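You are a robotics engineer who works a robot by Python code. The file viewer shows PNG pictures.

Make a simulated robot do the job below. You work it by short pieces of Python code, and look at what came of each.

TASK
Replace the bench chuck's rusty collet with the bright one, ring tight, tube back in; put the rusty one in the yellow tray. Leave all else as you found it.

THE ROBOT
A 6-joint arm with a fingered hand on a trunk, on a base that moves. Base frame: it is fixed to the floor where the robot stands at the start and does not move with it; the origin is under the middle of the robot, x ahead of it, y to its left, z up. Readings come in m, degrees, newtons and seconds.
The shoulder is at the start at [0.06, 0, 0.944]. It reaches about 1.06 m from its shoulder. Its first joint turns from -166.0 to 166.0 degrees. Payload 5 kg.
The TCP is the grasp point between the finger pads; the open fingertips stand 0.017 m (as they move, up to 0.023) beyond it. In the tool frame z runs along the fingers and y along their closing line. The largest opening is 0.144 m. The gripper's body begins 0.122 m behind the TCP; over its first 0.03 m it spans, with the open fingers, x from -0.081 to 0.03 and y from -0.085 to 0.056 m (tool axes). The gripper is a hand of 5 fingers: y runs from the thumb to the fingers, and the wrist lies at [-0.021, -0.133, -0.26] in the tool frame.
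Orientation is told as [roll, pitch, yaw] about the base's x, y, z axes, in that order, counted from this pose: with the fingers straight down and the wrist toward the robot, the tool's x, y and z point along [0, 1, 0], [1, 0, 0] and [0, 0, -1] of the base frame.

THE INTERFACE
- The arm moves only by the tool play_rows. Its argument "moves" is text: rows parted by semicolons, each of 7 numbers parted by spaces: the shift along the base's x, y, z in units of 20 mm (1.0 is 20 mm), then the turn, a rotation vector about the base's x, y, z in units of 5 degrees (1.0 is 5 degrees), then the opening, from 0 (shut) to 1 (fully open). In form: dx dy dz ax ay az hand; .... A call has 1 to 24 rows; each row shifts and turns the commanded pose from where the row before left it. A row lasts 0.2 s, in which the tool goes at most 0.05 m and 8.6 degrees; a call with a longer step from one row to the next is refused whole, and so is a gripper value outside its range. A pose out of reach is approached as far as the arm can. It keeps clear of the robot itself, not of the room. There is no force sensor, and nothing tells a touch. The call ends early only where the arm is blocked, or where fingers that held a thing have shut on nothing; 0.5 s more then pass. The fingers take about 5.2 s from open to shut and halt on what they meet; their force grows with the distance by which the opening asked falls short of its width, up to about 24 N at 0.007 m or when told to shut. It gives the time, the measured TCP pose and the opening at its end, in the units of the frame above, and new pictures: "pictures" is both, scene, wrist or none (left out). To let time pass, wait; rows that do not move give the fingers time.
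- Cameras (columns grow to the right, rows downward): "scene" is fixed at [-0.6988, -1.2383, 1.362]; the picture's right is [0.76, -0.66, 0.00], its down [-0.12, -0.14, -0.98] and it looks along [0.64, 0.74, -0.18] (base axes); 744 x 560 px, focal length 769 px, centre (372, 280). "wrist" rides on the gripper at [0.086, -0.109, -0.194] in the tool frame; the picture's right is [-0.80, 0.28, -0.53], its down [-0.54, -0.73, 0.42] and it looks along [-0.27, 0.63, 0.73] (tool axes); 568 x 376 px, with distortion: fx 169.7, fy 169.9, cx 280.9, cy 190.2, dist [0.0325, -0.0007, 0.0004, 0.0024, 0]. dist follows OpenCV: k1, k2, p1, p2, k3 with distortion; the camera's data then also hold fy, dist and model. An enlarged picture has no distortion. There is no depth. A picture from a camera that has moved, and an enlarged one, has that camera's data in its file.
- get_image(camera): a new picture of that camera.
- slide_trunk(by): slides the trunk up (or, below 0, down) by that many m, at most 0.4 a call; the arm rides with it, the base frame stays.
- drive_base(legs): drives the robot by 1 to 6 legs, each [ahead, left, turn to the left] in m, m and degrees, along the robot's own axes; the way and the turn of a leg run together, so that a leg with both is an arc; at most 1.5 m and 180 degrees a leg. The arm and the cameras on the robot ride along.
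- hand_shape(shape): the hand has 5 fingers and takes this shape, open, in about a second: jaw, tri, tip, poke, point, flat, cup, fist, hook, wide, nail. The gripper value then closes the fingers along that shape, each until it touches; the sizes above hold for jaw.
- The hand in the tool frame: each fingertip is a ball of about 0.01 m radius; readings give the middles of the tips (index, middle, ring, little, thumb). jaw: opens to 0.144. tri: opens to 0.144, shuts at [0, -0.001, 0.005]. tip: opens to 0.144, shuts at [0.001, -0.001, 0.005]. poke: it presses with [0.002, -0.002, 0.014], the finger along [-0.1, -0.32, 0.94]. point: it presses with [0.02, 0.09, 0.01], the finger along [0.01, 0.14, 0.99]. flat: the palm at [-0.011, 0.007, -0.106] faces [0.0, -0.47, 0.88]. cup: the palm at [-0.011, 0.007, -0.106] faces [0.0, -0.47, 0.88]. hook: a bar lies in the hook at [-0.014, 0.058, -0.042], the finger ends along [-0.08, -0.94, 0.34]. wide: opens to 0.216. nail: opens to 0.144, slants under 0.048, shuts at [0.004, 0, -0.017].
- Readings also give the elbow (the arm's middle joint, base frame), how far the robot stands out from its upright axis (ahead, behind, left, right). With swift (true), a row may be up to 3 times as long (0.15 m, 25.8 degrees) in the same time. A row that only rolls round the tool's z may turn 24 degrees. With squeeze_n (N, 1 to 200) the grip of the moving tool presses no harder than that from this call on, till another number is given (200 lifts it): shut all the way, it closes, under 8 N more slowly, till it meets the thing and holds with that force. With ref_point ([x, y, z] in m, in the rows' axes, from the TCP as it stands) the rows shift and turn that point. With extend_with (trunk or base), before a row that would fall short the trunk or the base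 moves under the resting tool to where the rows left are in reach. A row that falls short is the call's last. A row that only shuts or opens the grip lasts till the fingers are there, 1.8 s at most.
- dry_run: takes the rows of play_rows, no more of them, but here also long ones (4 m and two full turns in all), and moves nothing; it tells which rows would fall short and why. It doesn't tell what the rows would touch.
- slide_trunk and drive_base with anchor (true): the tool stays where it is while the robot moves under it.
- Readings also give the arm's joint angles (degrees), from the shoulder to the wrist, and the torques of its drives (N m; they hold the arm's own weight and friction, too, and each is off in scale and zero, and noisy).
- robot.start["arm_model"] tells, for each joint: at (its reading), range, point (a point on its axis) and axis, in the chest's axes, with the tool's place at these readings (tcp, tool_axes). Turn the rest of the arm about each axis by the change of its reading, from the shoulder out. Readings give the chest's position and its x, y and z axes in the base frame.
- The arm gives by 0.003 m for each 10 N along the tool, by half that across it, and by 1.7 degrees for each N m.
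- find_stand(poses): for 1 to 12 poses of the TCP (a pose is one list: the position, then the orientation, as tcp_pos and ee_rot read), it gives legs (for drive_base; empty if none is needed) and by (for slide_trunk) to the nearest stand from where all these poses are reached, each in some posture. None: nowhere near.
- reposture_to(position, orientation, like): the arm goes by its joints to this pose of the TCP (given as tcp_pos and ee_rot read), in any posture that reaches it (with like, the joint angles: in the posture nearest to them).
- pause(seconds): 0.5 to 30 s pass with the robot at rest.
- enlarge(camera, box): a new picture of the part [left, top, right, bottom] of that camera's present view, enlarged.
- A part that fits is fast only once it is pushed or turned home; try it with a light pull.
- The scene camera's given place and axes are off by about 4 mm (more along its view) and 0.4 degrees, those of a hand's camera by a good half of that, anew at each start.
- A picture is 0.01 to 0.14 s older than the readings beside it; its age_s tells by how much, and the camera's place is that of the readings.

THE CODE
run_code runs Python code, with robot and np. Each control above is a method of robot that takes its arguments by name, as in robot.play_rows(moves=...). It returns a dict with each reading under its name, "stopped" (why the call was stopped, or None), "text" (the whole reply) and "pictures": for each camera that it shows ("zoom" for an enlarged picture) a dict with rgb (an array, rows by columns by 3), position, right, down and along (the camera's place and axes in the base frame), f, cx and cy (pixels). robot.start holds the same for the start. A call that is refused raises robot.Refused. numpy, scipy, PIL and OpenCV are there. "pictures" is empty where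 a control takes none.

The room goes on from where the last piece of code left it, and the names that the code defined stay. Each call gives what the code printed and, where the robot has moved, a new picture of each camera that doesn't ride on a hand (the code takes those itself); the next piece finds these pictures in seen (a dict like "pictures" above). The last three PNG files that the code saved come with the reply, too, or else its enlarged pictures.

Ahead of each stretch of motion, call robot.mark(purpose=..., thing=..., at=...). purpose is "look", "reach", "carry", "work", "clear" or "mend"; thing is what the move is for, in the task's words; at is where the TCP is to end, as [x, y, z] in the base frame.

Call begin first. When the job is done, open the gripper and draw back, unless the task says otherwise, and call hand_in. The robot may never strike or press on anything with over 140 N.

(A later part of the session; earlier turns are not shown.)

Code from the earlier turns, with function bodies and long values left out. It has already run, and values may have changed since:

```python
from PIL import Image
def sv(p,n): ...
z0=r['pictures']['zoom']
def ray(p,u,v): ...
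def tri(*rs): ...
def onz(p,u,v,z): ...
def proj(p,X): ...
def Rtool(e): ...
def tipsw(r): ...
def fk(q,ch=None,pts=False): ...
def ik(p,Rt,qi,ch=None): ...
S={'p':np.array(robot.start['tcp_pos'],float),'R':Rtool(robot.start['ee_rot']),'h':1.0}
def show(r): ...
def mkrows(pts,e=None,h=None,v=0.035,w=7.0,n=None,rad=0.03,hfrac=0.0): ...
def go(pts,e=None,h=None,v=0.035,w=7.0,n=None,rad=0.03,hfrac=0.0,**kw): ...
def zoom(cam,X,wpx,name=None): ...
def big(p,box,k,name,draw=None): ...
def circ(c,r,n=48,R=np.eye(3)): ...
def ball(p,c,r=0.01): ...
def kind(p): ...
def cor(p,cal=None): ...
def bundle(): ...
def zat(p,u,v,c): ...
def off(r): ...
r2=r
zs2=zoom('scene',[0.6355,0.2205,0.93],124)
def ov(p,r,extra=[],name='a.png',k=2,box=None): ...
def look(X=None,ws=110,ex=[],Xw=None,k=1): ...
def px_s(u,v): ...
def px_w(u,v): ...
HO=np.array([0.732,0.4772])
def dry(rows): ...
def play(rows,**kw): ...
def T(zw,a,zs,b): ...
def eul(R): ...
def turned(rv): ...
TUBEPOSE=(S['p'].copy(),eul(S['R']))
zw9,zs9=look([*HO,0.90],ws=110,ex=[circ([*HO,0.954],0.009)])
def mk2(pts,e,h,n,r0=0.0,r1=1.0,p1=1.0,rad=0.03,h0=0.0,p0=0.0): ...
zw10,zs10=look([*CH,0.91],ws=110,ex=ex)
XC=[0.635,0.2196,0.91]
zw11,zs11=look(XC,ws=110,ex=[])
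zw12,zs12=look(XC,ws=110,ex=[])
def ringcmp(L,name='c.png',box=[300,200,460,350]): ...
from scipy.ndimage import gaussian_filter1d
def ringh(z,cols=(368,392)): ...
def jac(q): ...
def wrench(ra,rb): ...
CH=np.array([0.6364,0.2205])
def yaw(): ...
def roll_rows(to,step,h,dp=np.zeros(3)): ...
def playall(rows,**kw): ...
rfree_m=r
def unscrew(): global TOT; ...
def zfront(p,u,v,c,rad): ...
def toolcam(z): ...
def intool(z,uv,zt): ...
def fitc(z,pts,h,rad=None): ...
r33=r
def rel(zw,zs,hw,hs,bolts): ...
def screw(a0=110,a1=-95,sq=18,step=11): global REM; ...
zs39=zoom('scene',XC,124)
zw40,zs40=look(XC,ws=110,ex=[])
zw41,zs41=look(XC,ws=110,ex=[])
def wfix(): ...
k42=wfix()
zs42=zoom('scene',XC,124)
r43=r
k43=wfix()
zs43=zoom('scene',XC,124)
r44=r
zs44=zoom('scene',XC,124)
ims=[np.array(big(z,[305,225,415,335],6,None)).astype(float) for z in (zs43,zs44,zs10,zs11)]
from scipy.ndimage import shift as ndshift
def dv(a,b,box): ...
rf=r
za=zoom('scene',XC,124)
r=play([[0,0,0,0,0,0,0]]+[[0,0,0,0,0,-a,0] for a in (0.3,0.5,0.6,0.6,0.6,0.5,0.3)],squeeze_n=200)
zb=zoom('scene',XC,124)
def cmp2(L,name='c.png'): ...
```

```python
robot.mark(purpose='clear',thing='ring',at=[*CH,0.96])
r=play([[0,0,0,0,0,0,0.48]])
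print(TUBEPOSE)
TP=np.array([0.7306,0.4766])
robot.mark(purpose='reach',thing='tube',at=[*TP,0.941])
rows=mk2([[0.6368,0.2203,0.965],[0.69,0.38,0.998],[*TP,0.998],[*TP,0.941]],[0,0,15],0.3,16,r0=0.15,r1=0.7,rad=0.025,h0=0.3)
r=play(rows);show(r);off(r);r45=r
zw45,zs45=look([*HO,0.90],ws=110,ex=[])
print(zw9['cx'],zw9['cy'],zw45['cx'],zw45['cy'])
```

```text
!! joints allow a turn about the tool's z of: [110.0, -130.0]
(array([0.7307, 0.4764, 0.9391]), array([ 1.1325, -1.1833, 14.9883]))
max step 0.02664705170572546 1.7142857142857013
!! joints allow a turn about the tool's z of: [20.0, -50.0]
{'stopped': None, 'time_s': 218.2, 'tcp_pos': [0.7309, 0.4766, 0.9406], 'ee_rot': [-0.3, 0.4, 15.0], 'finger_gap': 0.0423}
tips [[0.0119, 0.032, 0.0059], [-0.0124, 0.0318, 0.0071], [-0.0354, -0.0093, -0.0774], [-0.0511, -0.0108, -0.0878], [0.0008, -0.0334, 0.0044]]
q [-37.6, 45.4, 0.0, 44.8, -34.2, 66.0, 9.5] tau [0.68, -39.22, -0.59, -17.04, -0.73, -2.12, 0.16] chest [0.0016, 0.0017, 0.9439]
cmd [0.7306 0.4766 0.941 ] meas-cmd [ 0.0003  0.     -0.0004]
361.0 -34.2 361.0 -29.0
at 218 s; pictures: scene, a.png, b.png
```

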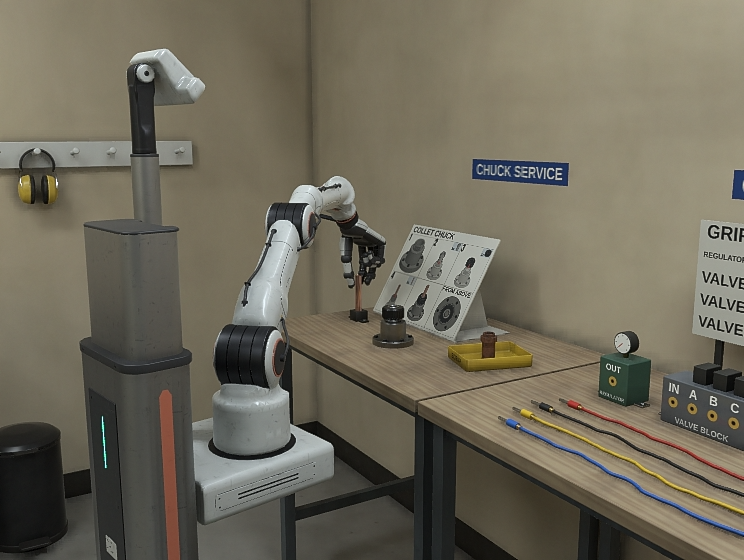

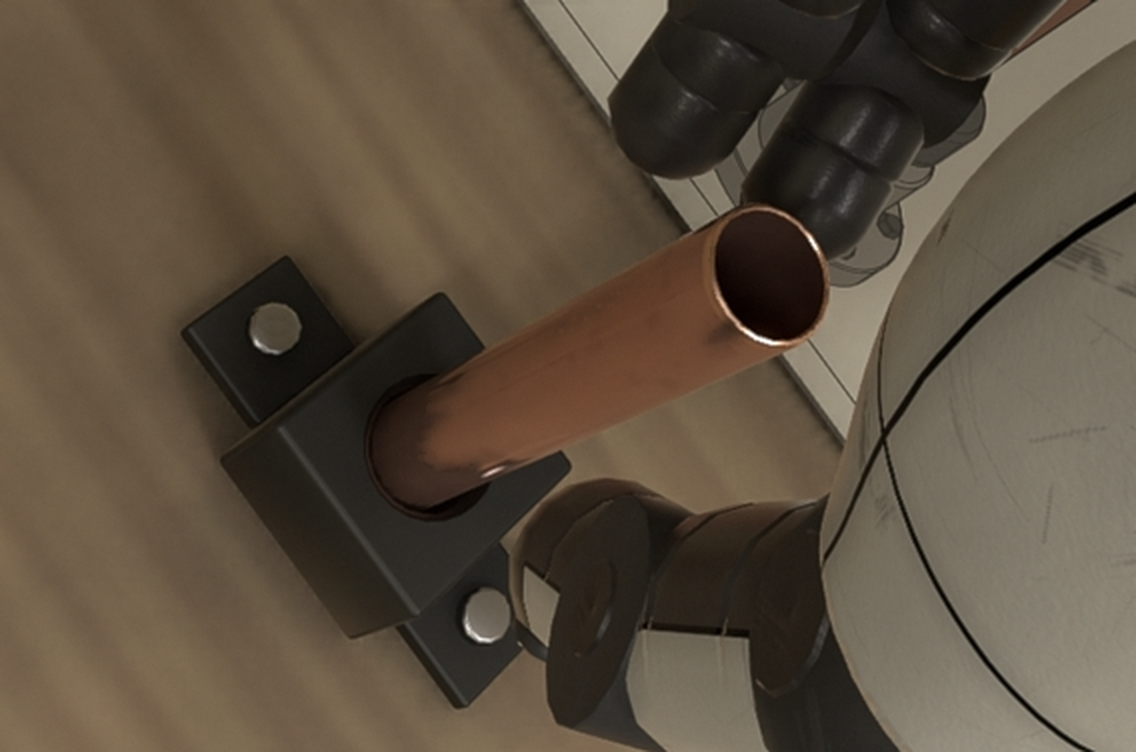

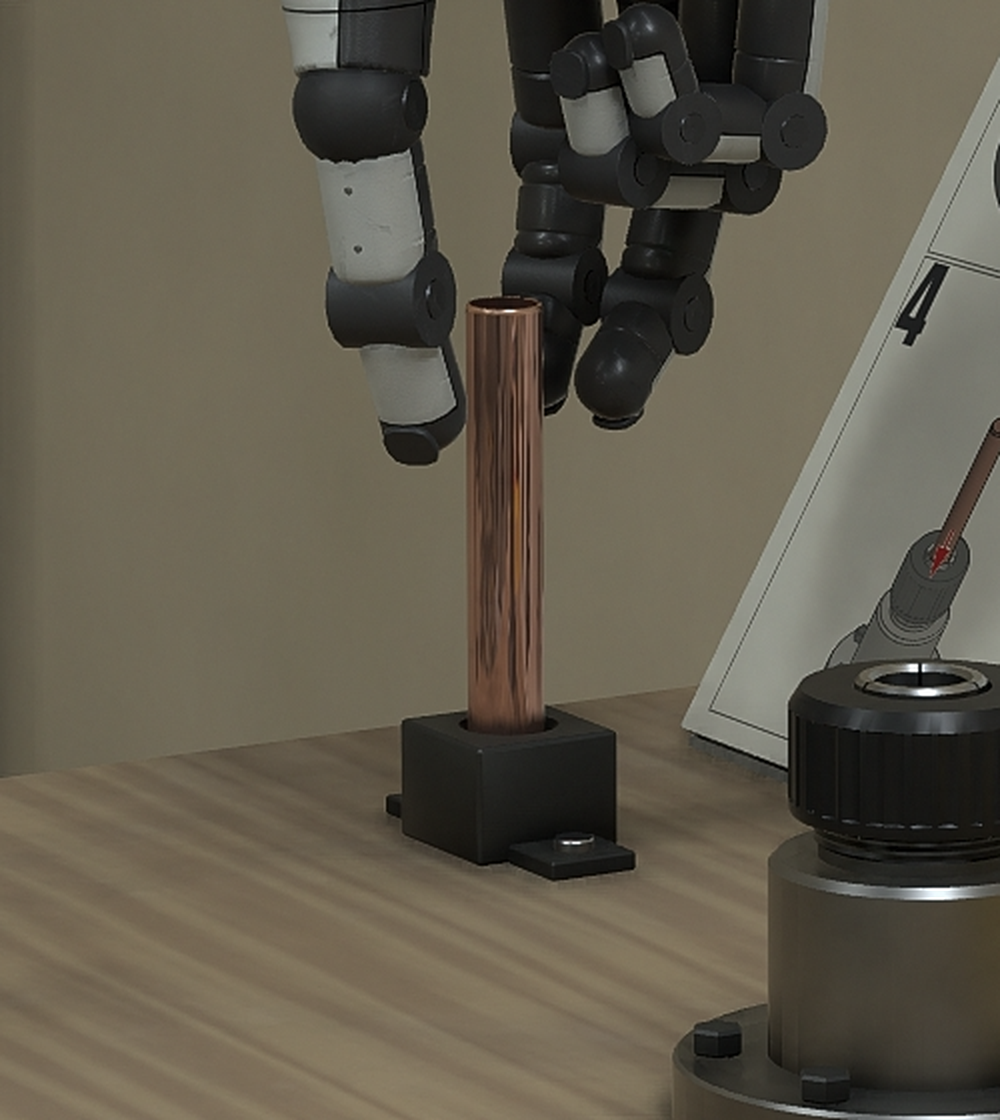

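```python
r=play([[0,0,0,0,0,0,0]],squeeze_n=16);show(r)
assert r['finger_gap']>0.005
robot.mark(purpose='carry',thing='tube',at=[0.635,0.220,0.96])
rows=mk2([[*TP,0.995],[0.68,0.34,1.06],[0.635,0.220,1.06],[0.635,0.220,1.043]],[0,0,0],0,17,r0=0.3,r1=0.9,rad=0.025)
r=play(rows);show(r);off(r);r46=r
zw46,zs46=look([*CH,0.98],ws=100,ex=[],Xw=[*CH,0.98])
```

```text
!! joints allow a turn about the tool's z of: [20.0, -50.0]
{'stopped': None, 'time_s': 220.2, 'tcp_pos': [0.7309, 0.4767, 0.9402], 'ee_rot': [-0.3, 0.4, 15.0], 'finger_gap': 0.0102}
tips [[0.0119, 0.0119, 0.0048], [-0.0133, 0.013, 0.005], [-0.0356, -0.0094, -0.086], [-0.0507, -0.0106, -0.0942], [0.0006, -0.0167, 0.0036]]
q [-37.6, 45.3, 0.0, 44.9, -34.2, 65.9, 9.6] tau [0.61, -39.66, -0.41, -17.72, -0.65, -2.1, 0.08] chest [0.0017, 0.0018, 0.9439]
max step 0.023176428781963573 1.8749999999999976
!! joints allow a turn about the tool's z of: [90.0, -120.0]
{'stopped': None, 'time_s': 224.1, 'tcp_pos': [0.6353, 0.2179, 1.0433], 'ee_rot': [-0.4, 0.3, 0.1], 'finger_gap': 0.0093}
tips [[0.0119, 0.0119, 0.0048], [-0.014, 0.0124, 0.0053], [-0.035, -0.0058, -0.0932], [-0.0535, -0.0082, -0.1001], [0.0005, -0.0167, 0.0044]]
q [-24.1, 5.3, 0.0, 88.6, -34.9, 62.4, 13.7] tau [0.33, -23.69, -0.57, -17.96, -0.9, -1.94, 0.09] chest [0.0008, 0.0011, 0.9451]
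cmd [0.635 0.22  1.043] meas-cmd [ 0.0003 -0.0021  0.0003]
at 224 s; pictures: scene, a.png, b.png
```

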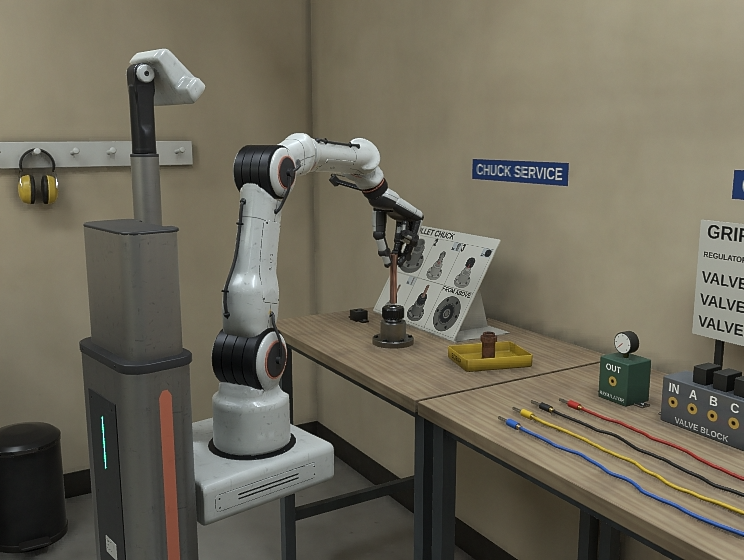

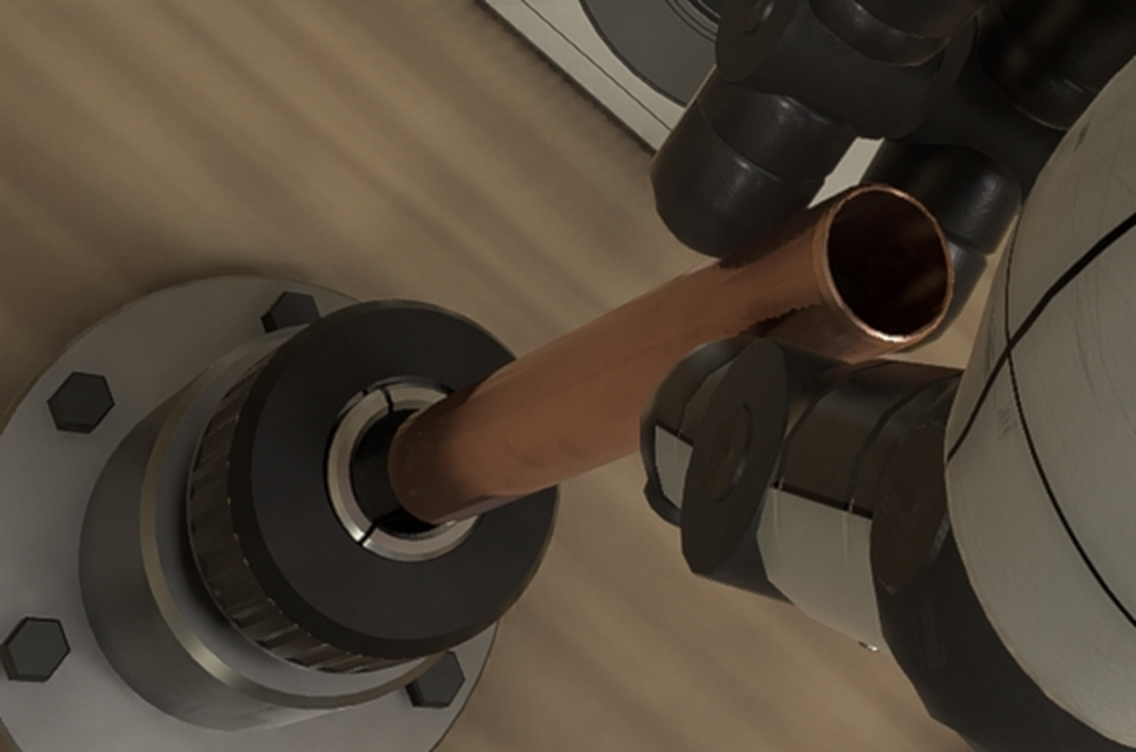

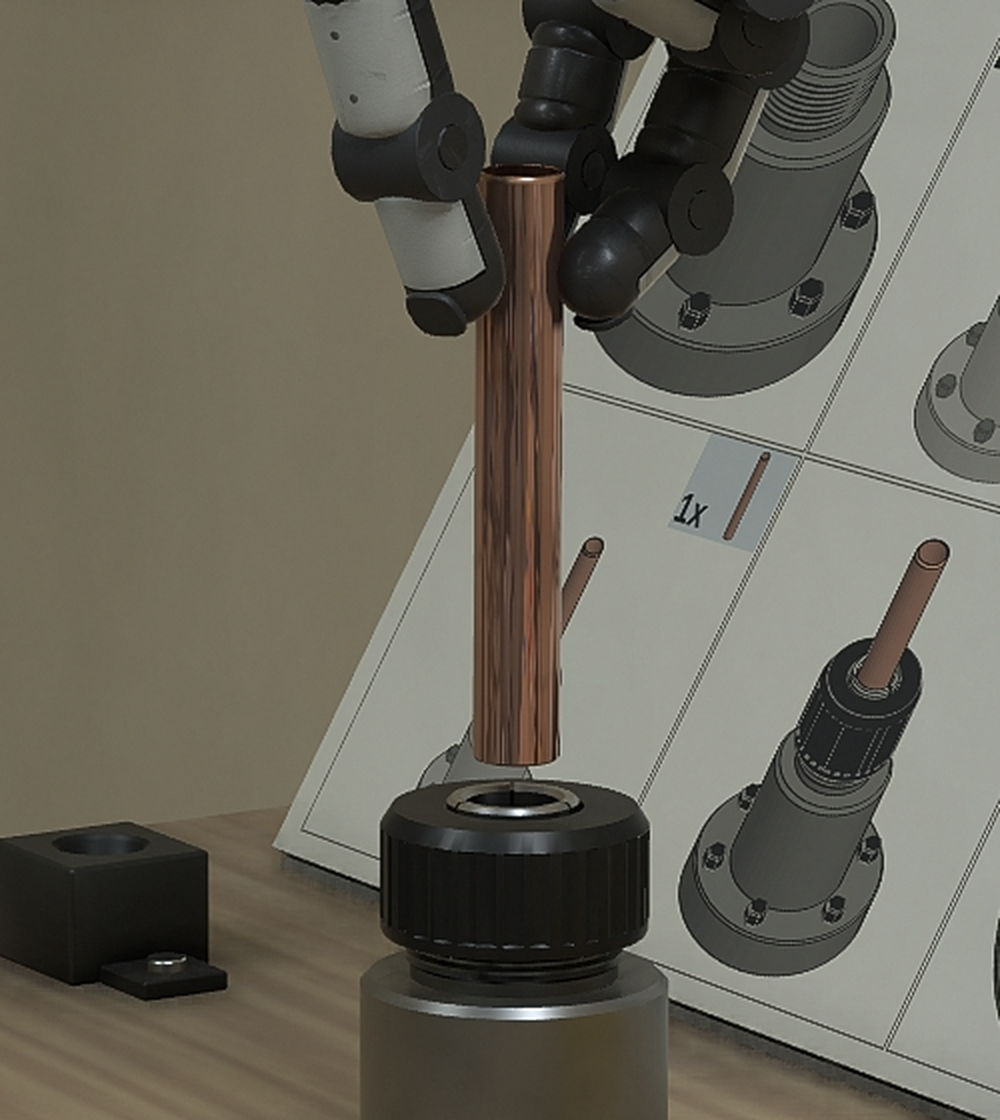

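```python
zb=zat(zs46,*px_s(516,758),CH)[2];print(zb)
bo=[(350,470),(357,438),(375,416),(398,408),(356,500),(374,524),(395,534),(415,536)]
ft=[(388,466),(393,438),(403,423),(393,490),(406,509),(425,521),(440,524)]
print('bore',fitc(zw46,bo,0.919),fitc(zw46,bo,0.919,0.0101))
print('foot',fitc(zw46,ft,zb),fitc(zw46,ft,zb,0.0092))
print('top',T(zw46,(886,265),zs46,(523,172)),onz(cor(zw46),*px_w(886,265),zb+0.13))
print('scene',zat(zs46,*px_s(514.5,798),CH),zat(zs46,*px_s(516,758),CH),zat(zs46,*px_s(523,172),CH))
fb=fitc(zw46,bo,0.919,0.0101)[0];ff=fitc(zw46,ft,zb,0.0092)[0]
big(cor(zw46),[145,175,285,295],7,'a.png',[(circ([*fb[:2],0.919],0.0101),'lime'),(circ([*ff[:2],zb],0.0092),'cyan')]);
```

```text
0.9285706869317861
bore (array([0.6357, 0.22  , 0.0106]), np.float64(0.00019294355176948871)) (array([0.6353, 0.2206, 0.015 ]), np.float64(0.00048643461133640077))
foot (array([0.6358, 0.2181, 0.0095]), np.float64(5.524102047140683e-05)) (array([0.6355, 0.2183, 0.015 ]), np.float64(0.0001320596695586103))
top (array([0.6337, 0.2175, 1.059 ]), [0.0001227497215538096, 0.00012274972155366183]) [0.6338 0.2174 1.0586]
scene [0.6359 0.221  0.9196] [0.6361 0.2208 0.9286] [0.6365 0.2204 1.0584]
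at 224 s; pictures: a.png
```

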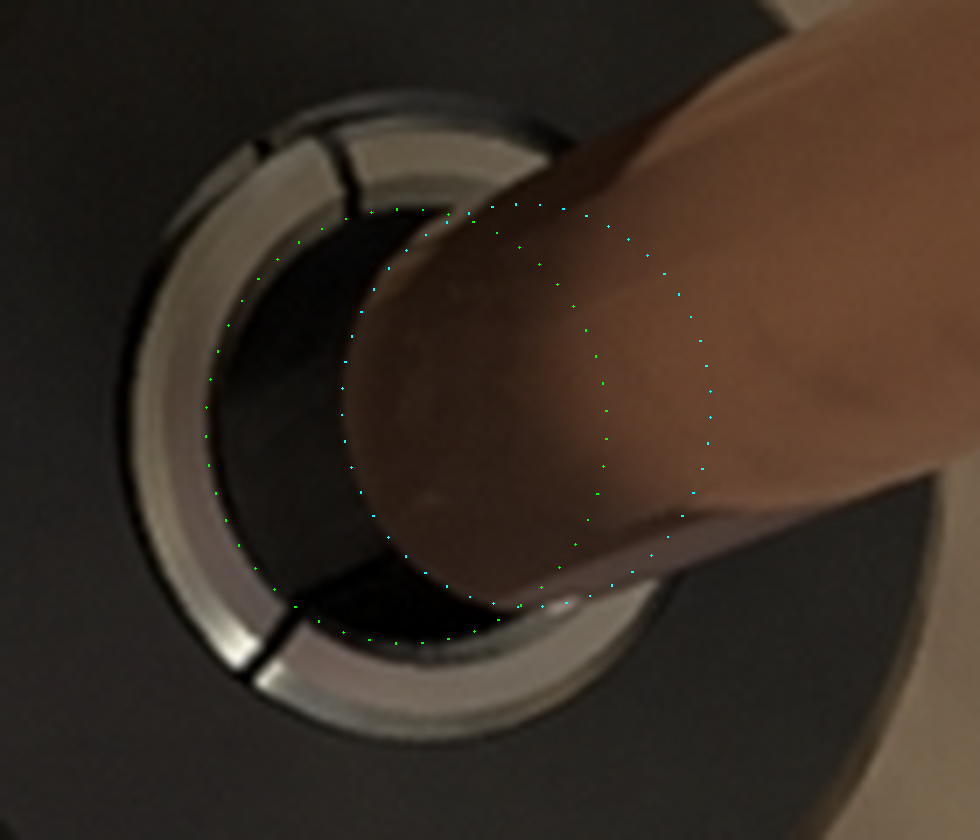

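```python
r=play([[0.04,0.07,-0.12,-0.08,0.035,0,0],[0.025,0.05,-0.16,-0.06,0.025,0,0]]);show(r);off(r);r47=r
zw47,zs47=look([*CH,0.98],ws=100,ex=[],Xw=[*CH,0.98])
u,v=proj(cor(zw47),[*CH,0.92]).astype(int)
big(cor(zw47),[u-70,v-60,u+70,v+60],7,'c.png');
```

```text
!! joints allow a turn about the tool's z of: [90.0, -120.0]
{'stopped': None, 'time_s': 224.7, 'tcp_pos': [0.6382, 0.2222, 1.0365], 'ee_rot': [-0.9, 0.7, 0.1], 'finger_gap': 0.0093}
tips [[0.0119, 0.0119, 0.0048], [-0.0133, 0.012, 0.0067], [-0.035, -0.0058, -0.0932], [-0.0535, -0.0082, -0.1001], [0.0005, -0.0167, 0.0044]]
q [-24.6, 6.3, 0.0, 88.0, -35.5, 62.7, 14.1] tau [0.39, -24.77, -0.46, -18.2, -0.86, -2.0, 0.09] chest [0.0009, 0.0012, 0.9451]
cmd [0.6363 0.2224 1.0374] meas-cmd [ 0.0019 -0.0002 -0.0009]
at 225 s; pictures: scene, a.png, b.png, c.png
```

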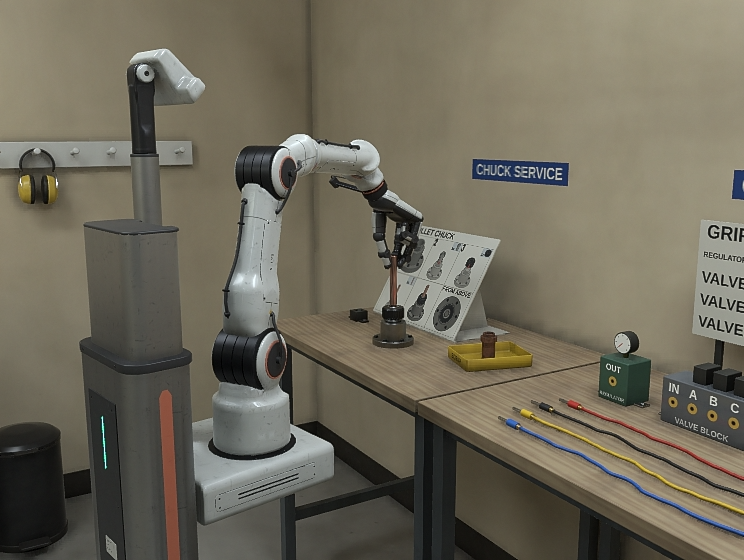

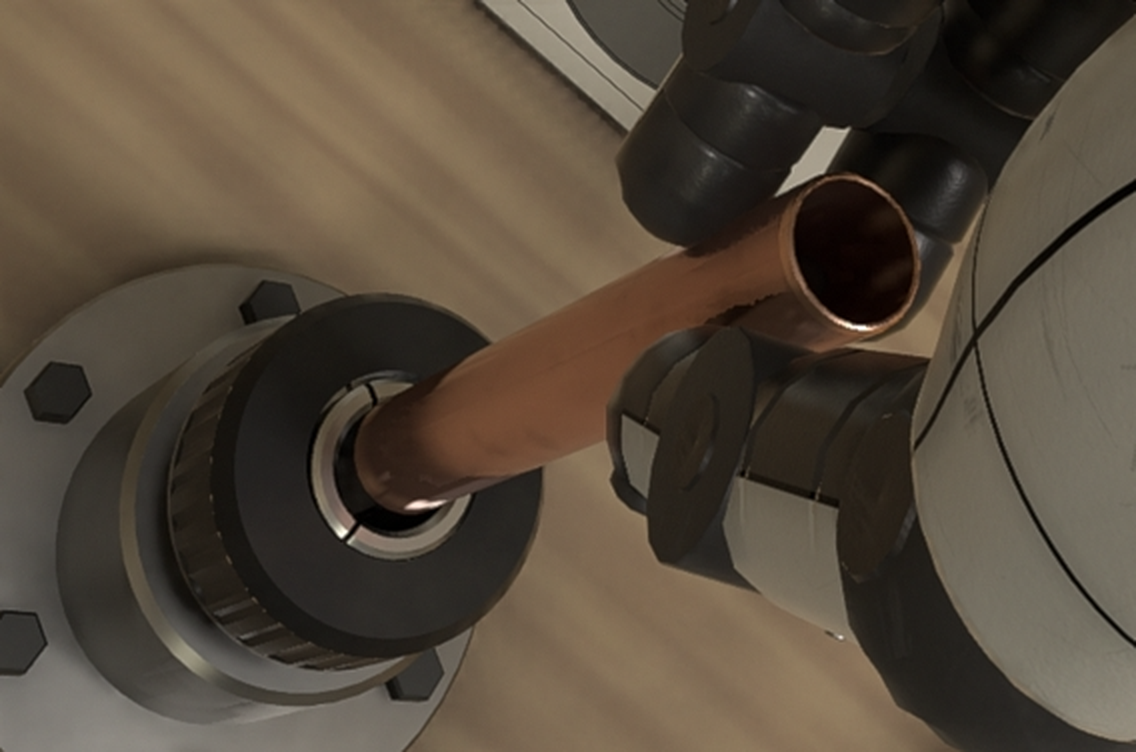

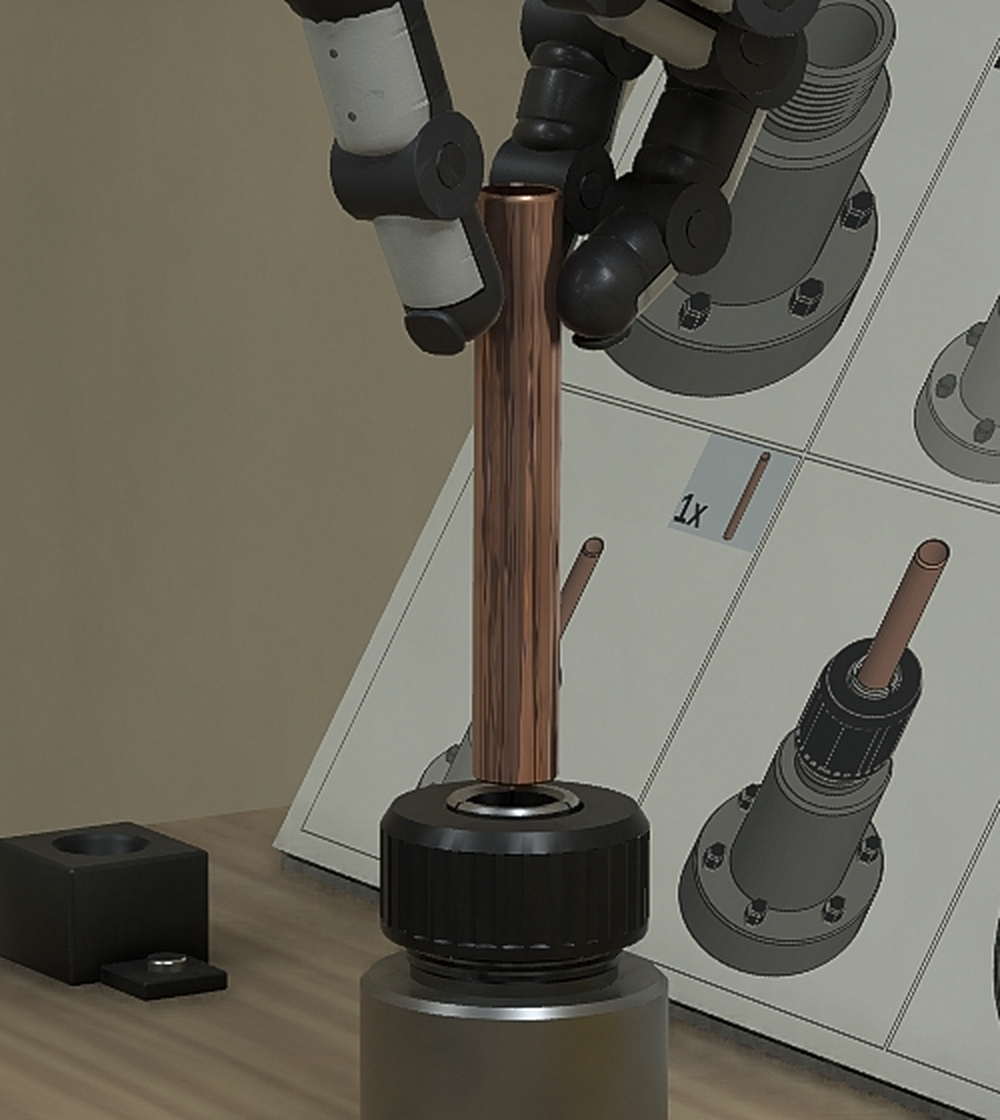

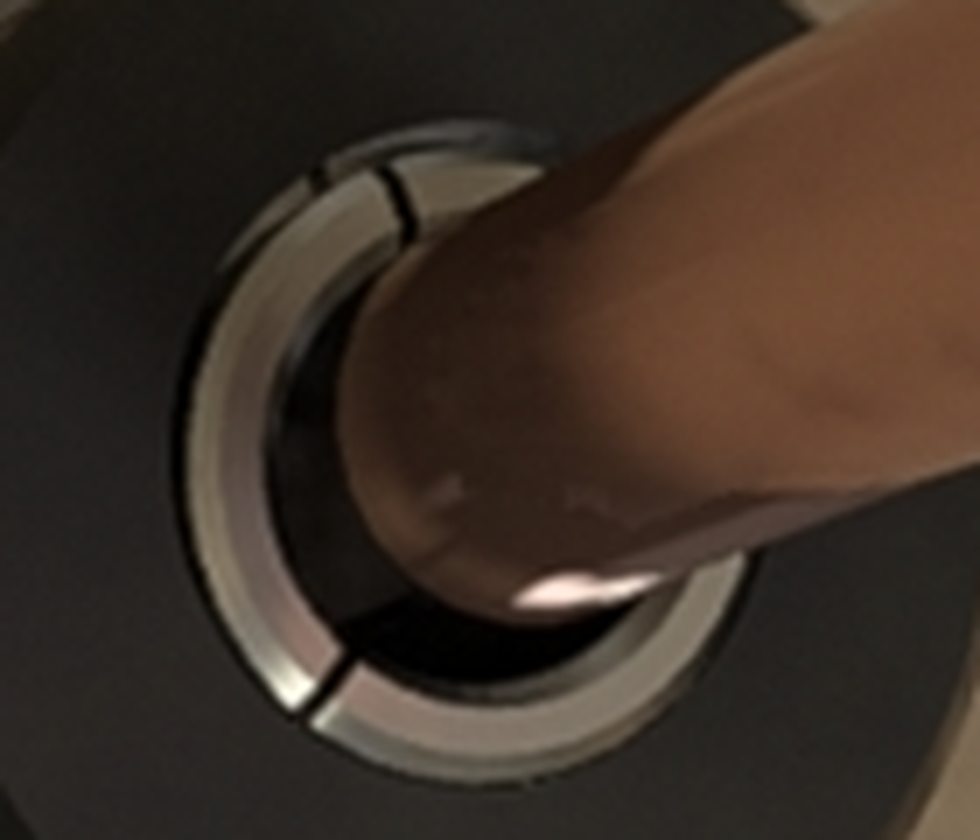

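```python
rows=[[-0.025,-0.025,-0.06,0,0,0,0],[0,0,-0.1,0,0,0,0],[0,0,-0.12,0,0,0,0],[0,0,-0.15,0,0,0,0],[0,0,-0.12,0,0,0,0]]
r=play(rows);show(r);F=wrench(r,r47);print(F)
zs=zoom('scene',[*CH,0.98],124)
if abs(F[2])<4 and r['tcp_pos'][2]<S['p'][2]+0.0025:
    r=go([[S['p'][0]-0.0003,S['p'][1]-0.0007,0.9595]],v=0.012);off(r);print(wrench(r,r2))
r48=r
zw48,zs48=look([0.6355,0.2205,0.93],ws=100,ex=[circ([0.6355,0.2205,0.9753],0.009)],Xw=[*CH,0.95])
```

```text
!! joints allow a turn about the tool's z of: [90.0, -120.0]
{'stopped': None, 'time_s': 226.2, 'tcp_pos': [0.6347, 0.2208, 1.0261], 'ee_rot': [-0.8, 0.6, 0.2], 'finger_gap': 0.0093}
tips [[0.0119, 0.0119, 0.0048], [-0.0133, 0.012, 0.0067], [-0.035, -0.0058, -0.0932], [-0.0535, -0.0082, -0.1001], [0.0005, -0.0167, 0.0044]]
q [-24.5, 6.0, 0.0, 89.9, -35.2, 60.8, 15.2] tau [0.33, -23.89, -0.52, -18.12, -0.89, -1.99, 0.16] chest [0.0009, 0.0011, 0.9451]
[ 0.72  0.35 -0.84 -0.07  0.02 -0.12]
!! joints allow a turn about the tool's z of: [100.0, -130.0]
{'stopped': None, 'time_s': 228.2, 'tcp_pos': [0.6366, 0.221, 0.9592], 'ee_rot': [-0.8, 0.7, 0.2], 'finger_gap': 0.0094}
tips [[0.0119, 0.0119, 0.0048], [-0.0127, 0.0136, 0.0062], [-0.035, -0.0058, -0.0932], [-0.0535, -0.0082, -0.1001], [0.0001, -0.0175, 0.0041]]
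q [-24.5, 7.0, 0.0, 98.1, -35.1, 50.5, 22.6] tau [0.39, -24.72, -0.33, -17.48, -0.85, -1.94, 0.09] chest [0.0009, 0.0011, 0.9451]
cmd [0.6355 0.2212 0.9595] meas-cmd [ 0.0011 -0.0002 -0.0003]
[-0.44  0.32  1.44 -0.23 -0.09 -0.15]
at 228 s; pictures: scene, a.png, b.png
```

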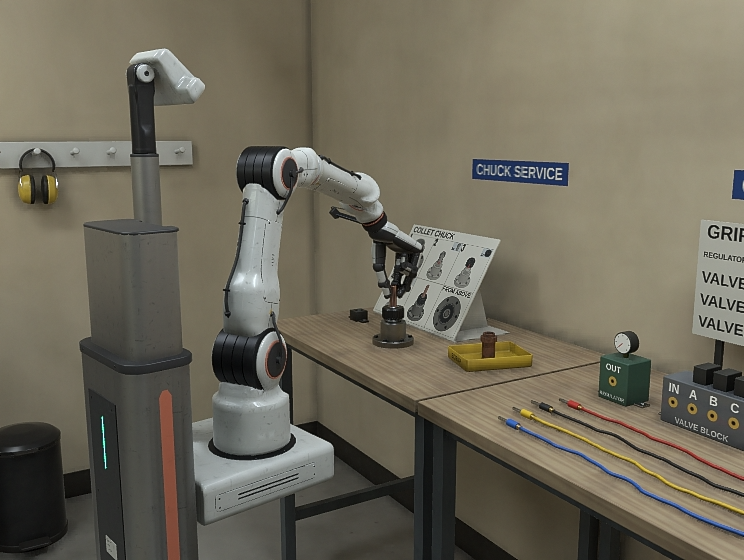

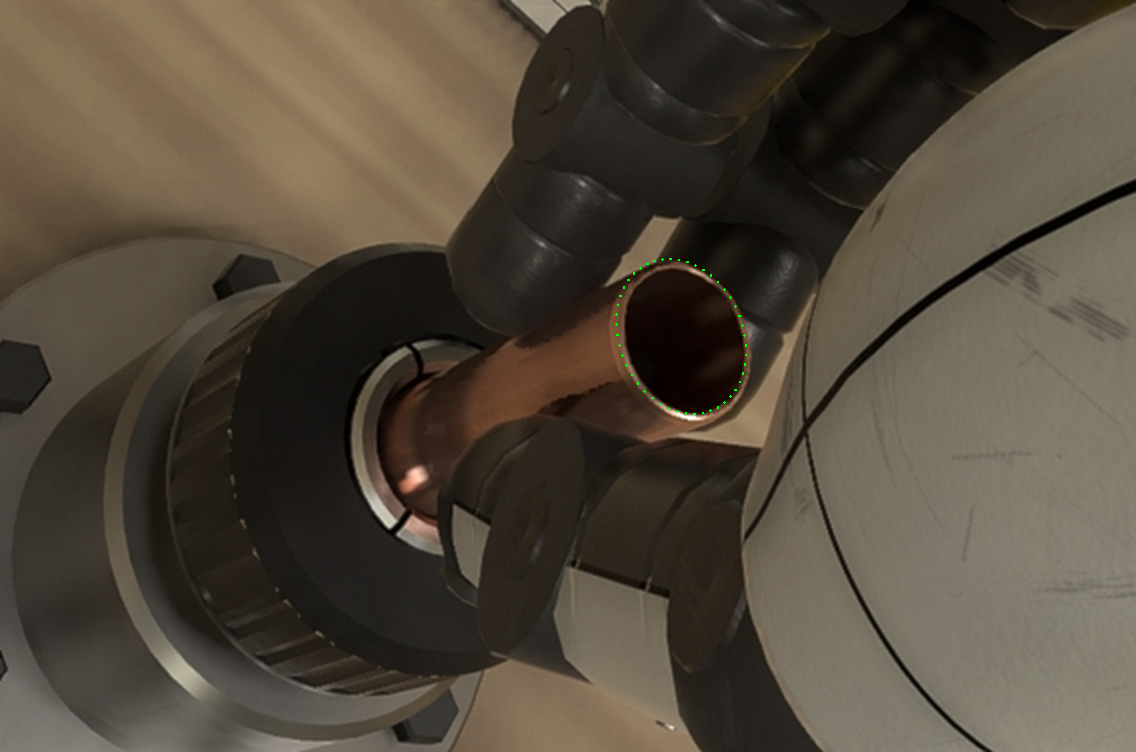

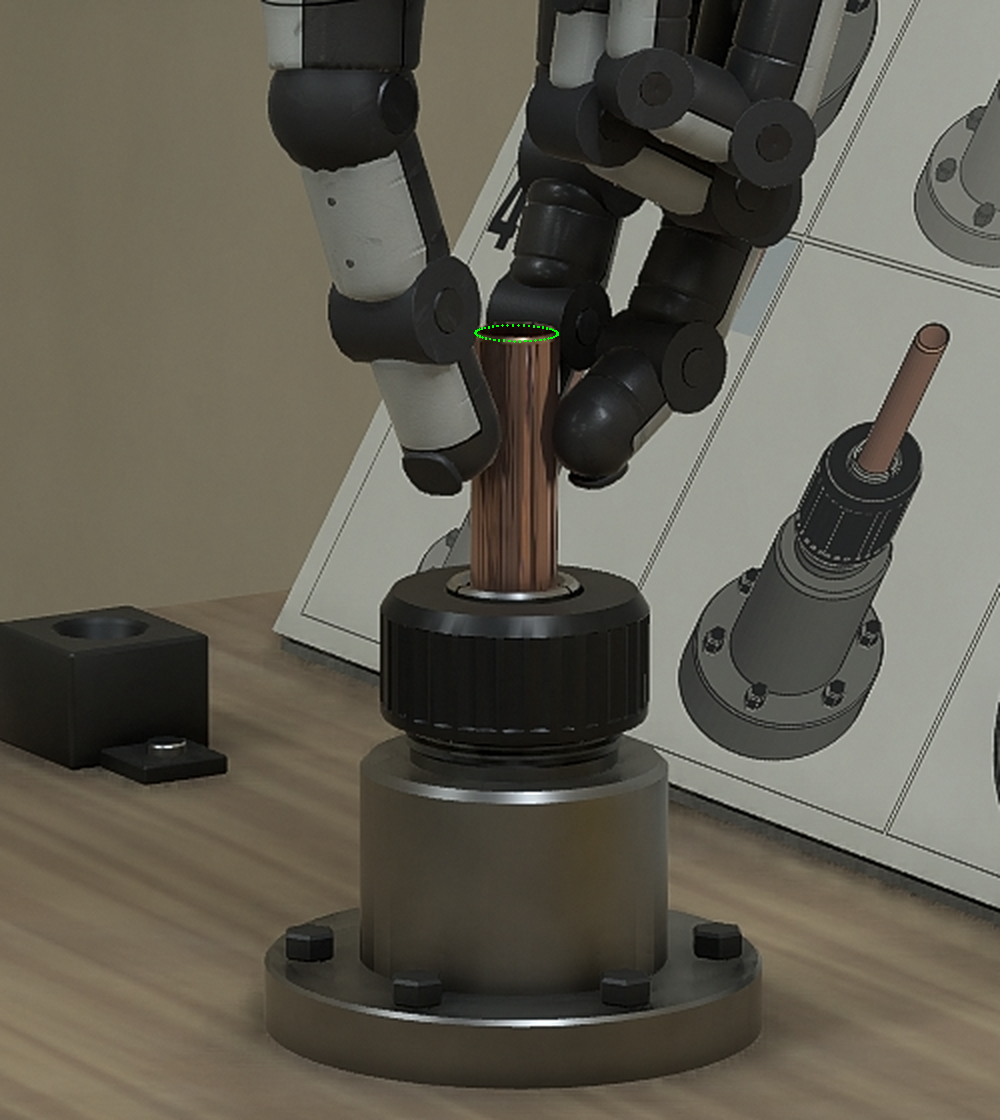

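```python
robot.mark(purpose='work',thing='tube',at=[0.6355,0.2212,0.956])
r=play([[0,0,-0.1,0,0,0,0],[0,0,-0.07,0,0,0,0],[0,0,-0.04,0,0,0,0]]);show(r);print(wrench(r,r48))
robot.mark(purpose='clear',thing='tube',at=[0.45,0.25,1.06])
r=play([[0,0,0,0,0,0,0.3]]);show(r)
zw49,zs49=look([0.6355,0.2205,0.93],ws=100,ex=[],Xw=[*CH,0.95])
ringcmp([zs2,zs49],box=[300,140,460,400])
```

```text
!! joints allow a turn about the tool's z of: [100.0, -130.0]
{'stopped': None, 'time_s': 229.1, 'tcp_pos': [0.6357, 0.2199, 0.9577], 'ee_rot': [-0.8, 0.5, 0.1], 'finger_gap': 0.0094}
tips [[0.0119, 0.0119, 0.0048], [-0.0132, 0.0118, 0.0063], [-0.035, -0.0058, -0.0932], [-0.0535, -0.0082, -0.1001], [0.0001, -0.0175, 0.0041]]
q [-24.4, 7.0, 0.0, 98.3, -35.1, 50.1, 22.8] tau [1.7, -21.43, -0.47, -14.1, -0.68, -1.46, -0.01] chest [0.0006, 0.0011, 0.9452]
[ 0.79 -1.27 -6.11  0.26  0.04  0.15]
!! joints allow a turn about the tool's z of: [100.0, -130.0]
{'stopped': None, 'time_s': 230.8, 'tcp_pos': [0.6359, 0.2207, 0.955], 'ee_rot': [-0.8, 0.6, 0.0], 'finger_gap': 0.0438}
tips [[0.0127, 0.0312, 0.0053], [-0.0124, 0.0305, 0.0063], [-0.0356, -0.01, -0.0786], [-0.0528, -0.0106, -0.088], [0.0001, -0.0328, 0.0037]]
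q [-24.4, 7.1, 0.0, 98.6, -35.0, 49.9, 23.0] tau [0.92, -24.81, -0.39, -17.07, -0.75, -1.87, 0.06] chest [0.0008, 0.0011, 0.9451]
at 231 s; pictures: scene, a.png, b.png, c.png
```

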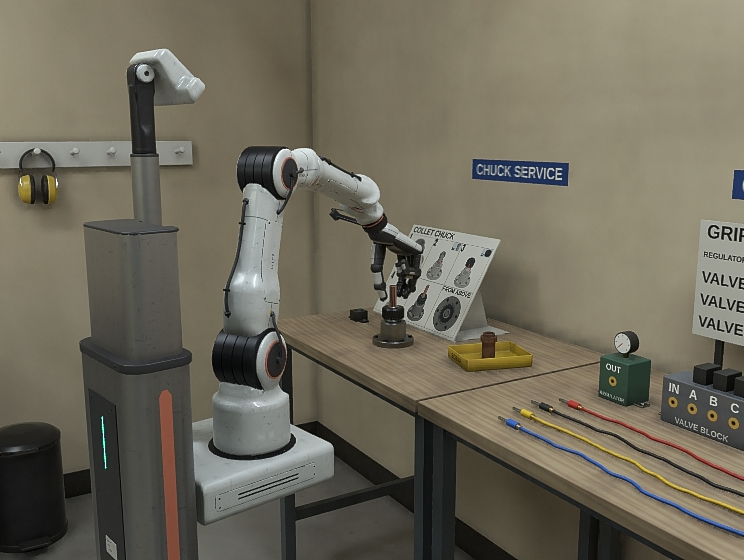

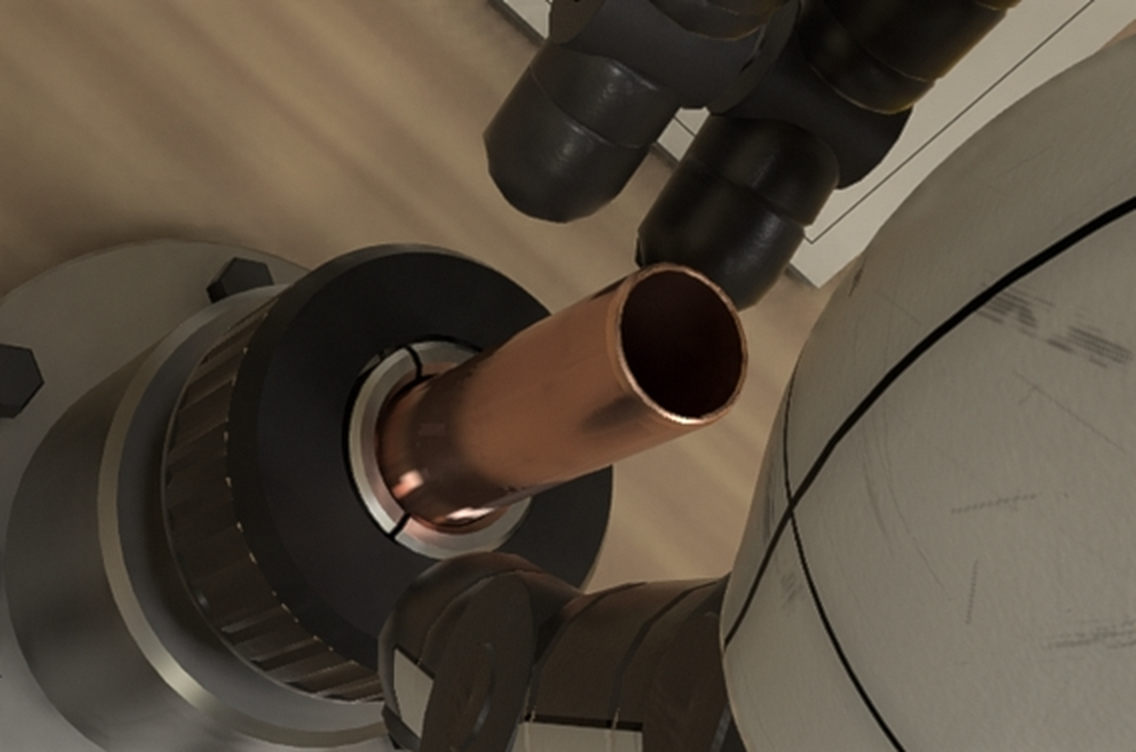

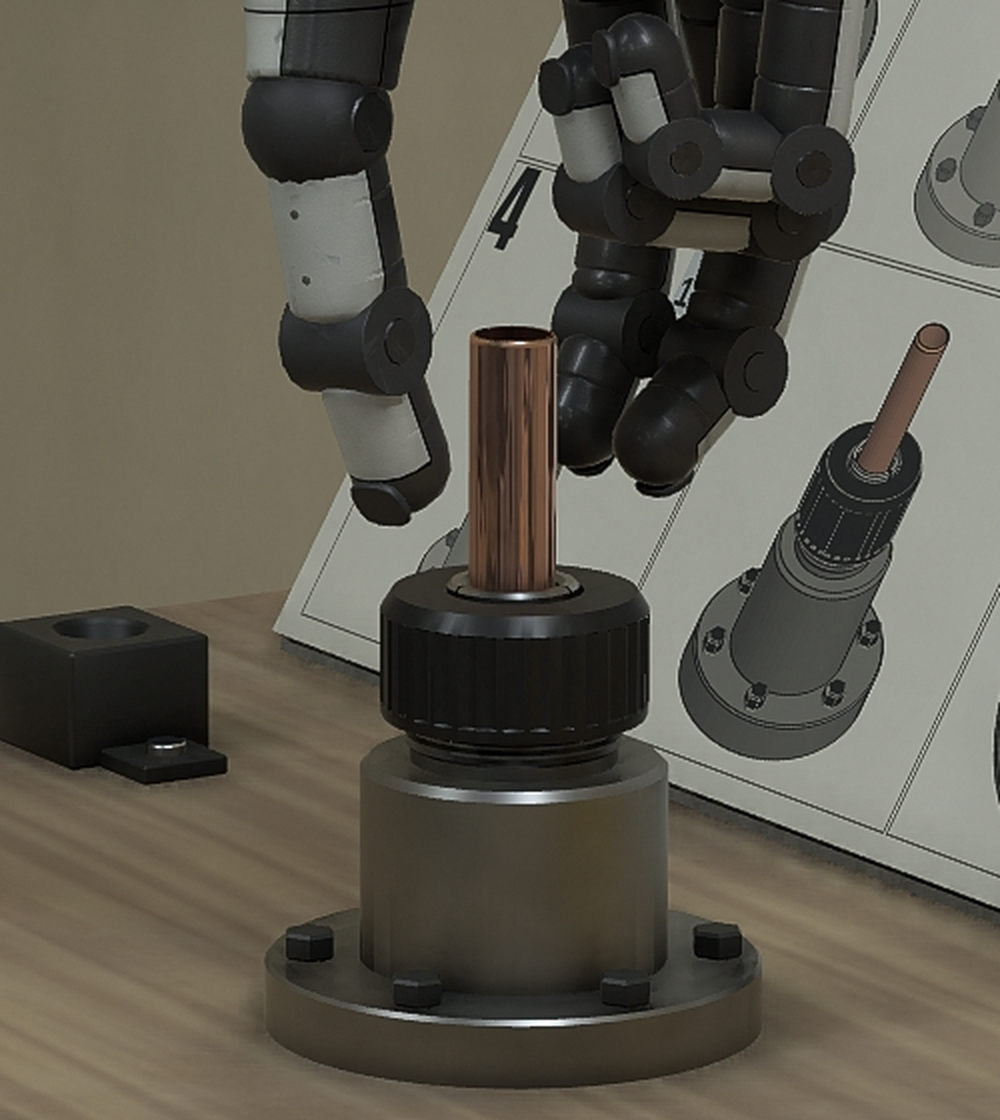

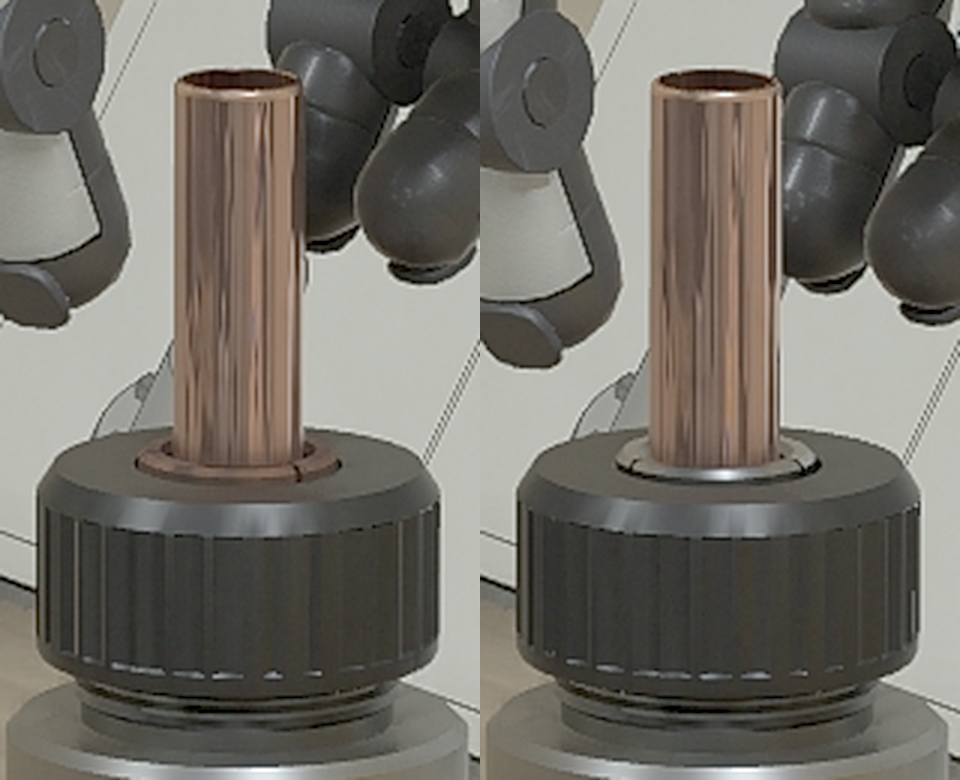

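```python
p=S['p'].copy()
r=go([[p[0],p[1],1.055],[0.43,0.26,1.06]],e=[0,0,0],h=1.0,v=0.024,rad=0.04)
zf=robot.enlarge(camera='scene',box=[335,260,545,390])['pictures']['zoom'];sv(zf,'a.png')
zt2=robot.enlarge(camera='scene',box=[420,315,544,408])['pictures']['zoom'];sv(zt2,'b.png')
zc2=robot.enlarge(camera='scene',box=[335,275,459,375])['pictures']['zoom'];sv(zc2,'c.png')
print('ring',dv(z0,zc2,[320,184,385,206]),dv(z0,zc2,[378,163,395,178]),'tube',dv(z0,zc2,[342,50,360,68]))
```

```text
!! joints allow a turn about the tool's z of: [90.0, -140.0]
{'stopped': None, 'time_s': 234.7, 'tcp_pos': [0.4294, 0.2606, 1.0603], 'ee_rot': [-0.1, 0.0, -0.1], 'finger_gap': 0.1441}
tips [[0.0127, 0.0818, 0.006], [-0.0127, 0.0811, 0.0063], [-0.0356, -0.01, -0.0786], [-0.0508, -0.0107, -0.0878], [-0.0004, -0.0836, 0.0022]]
q [-45.2, -18.7, 0.0, 110.0, -49.5, 75.4, 31.2] tau [1.14, -12.56, -0.48, -17.08, -1.49, -1.73, 0.03] chest [0.0007, 0.0003, 0.9444]
ring (np.float64(0.54), np.float64(0.83)) (np.float64(0.14), np.float64(0.99)) tube (np.float64(0.36), np.float64(0.98))
at 235 s; pictures: scene, a.png, b.png, c.png
```

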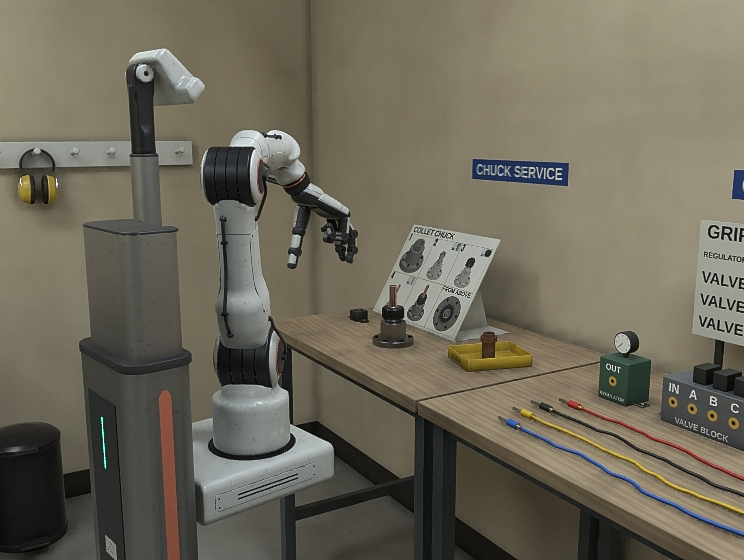

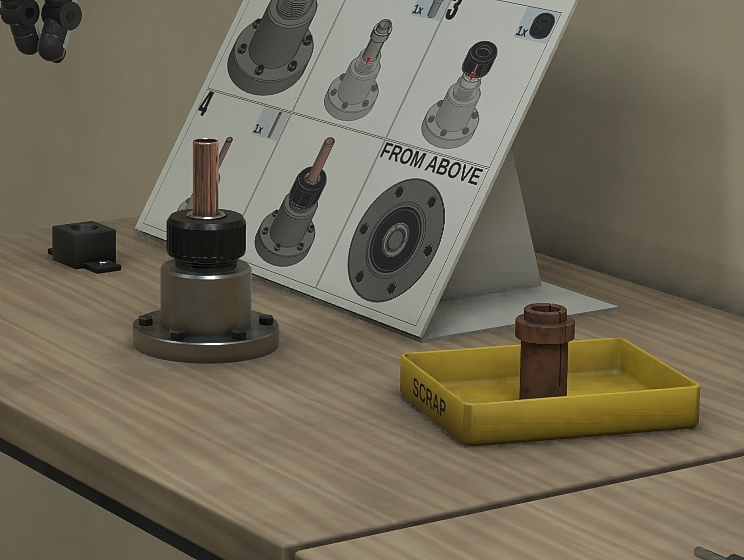

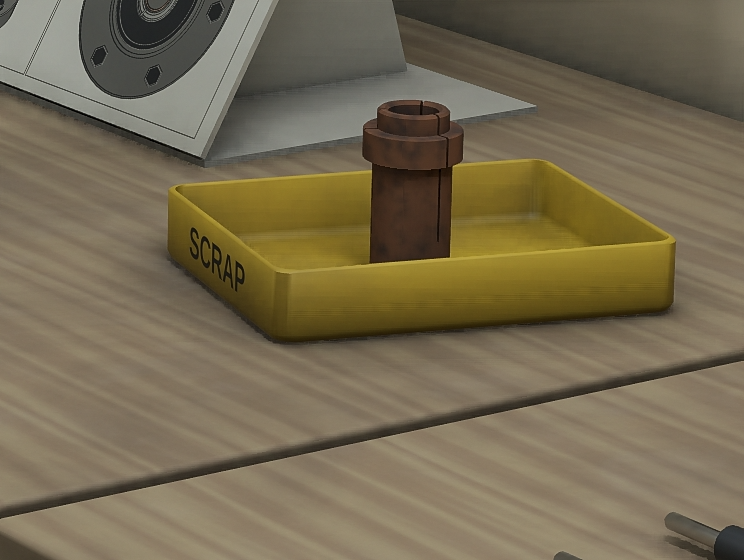

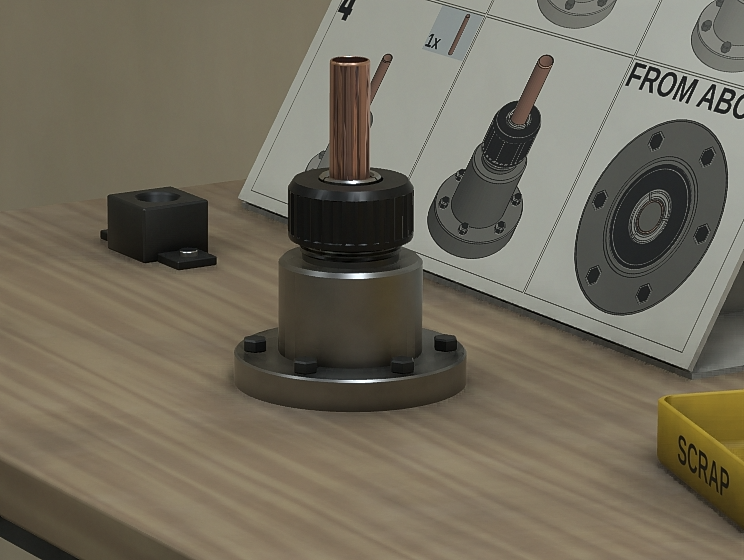

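Request:
hand_in()

```text
Handed in.
```

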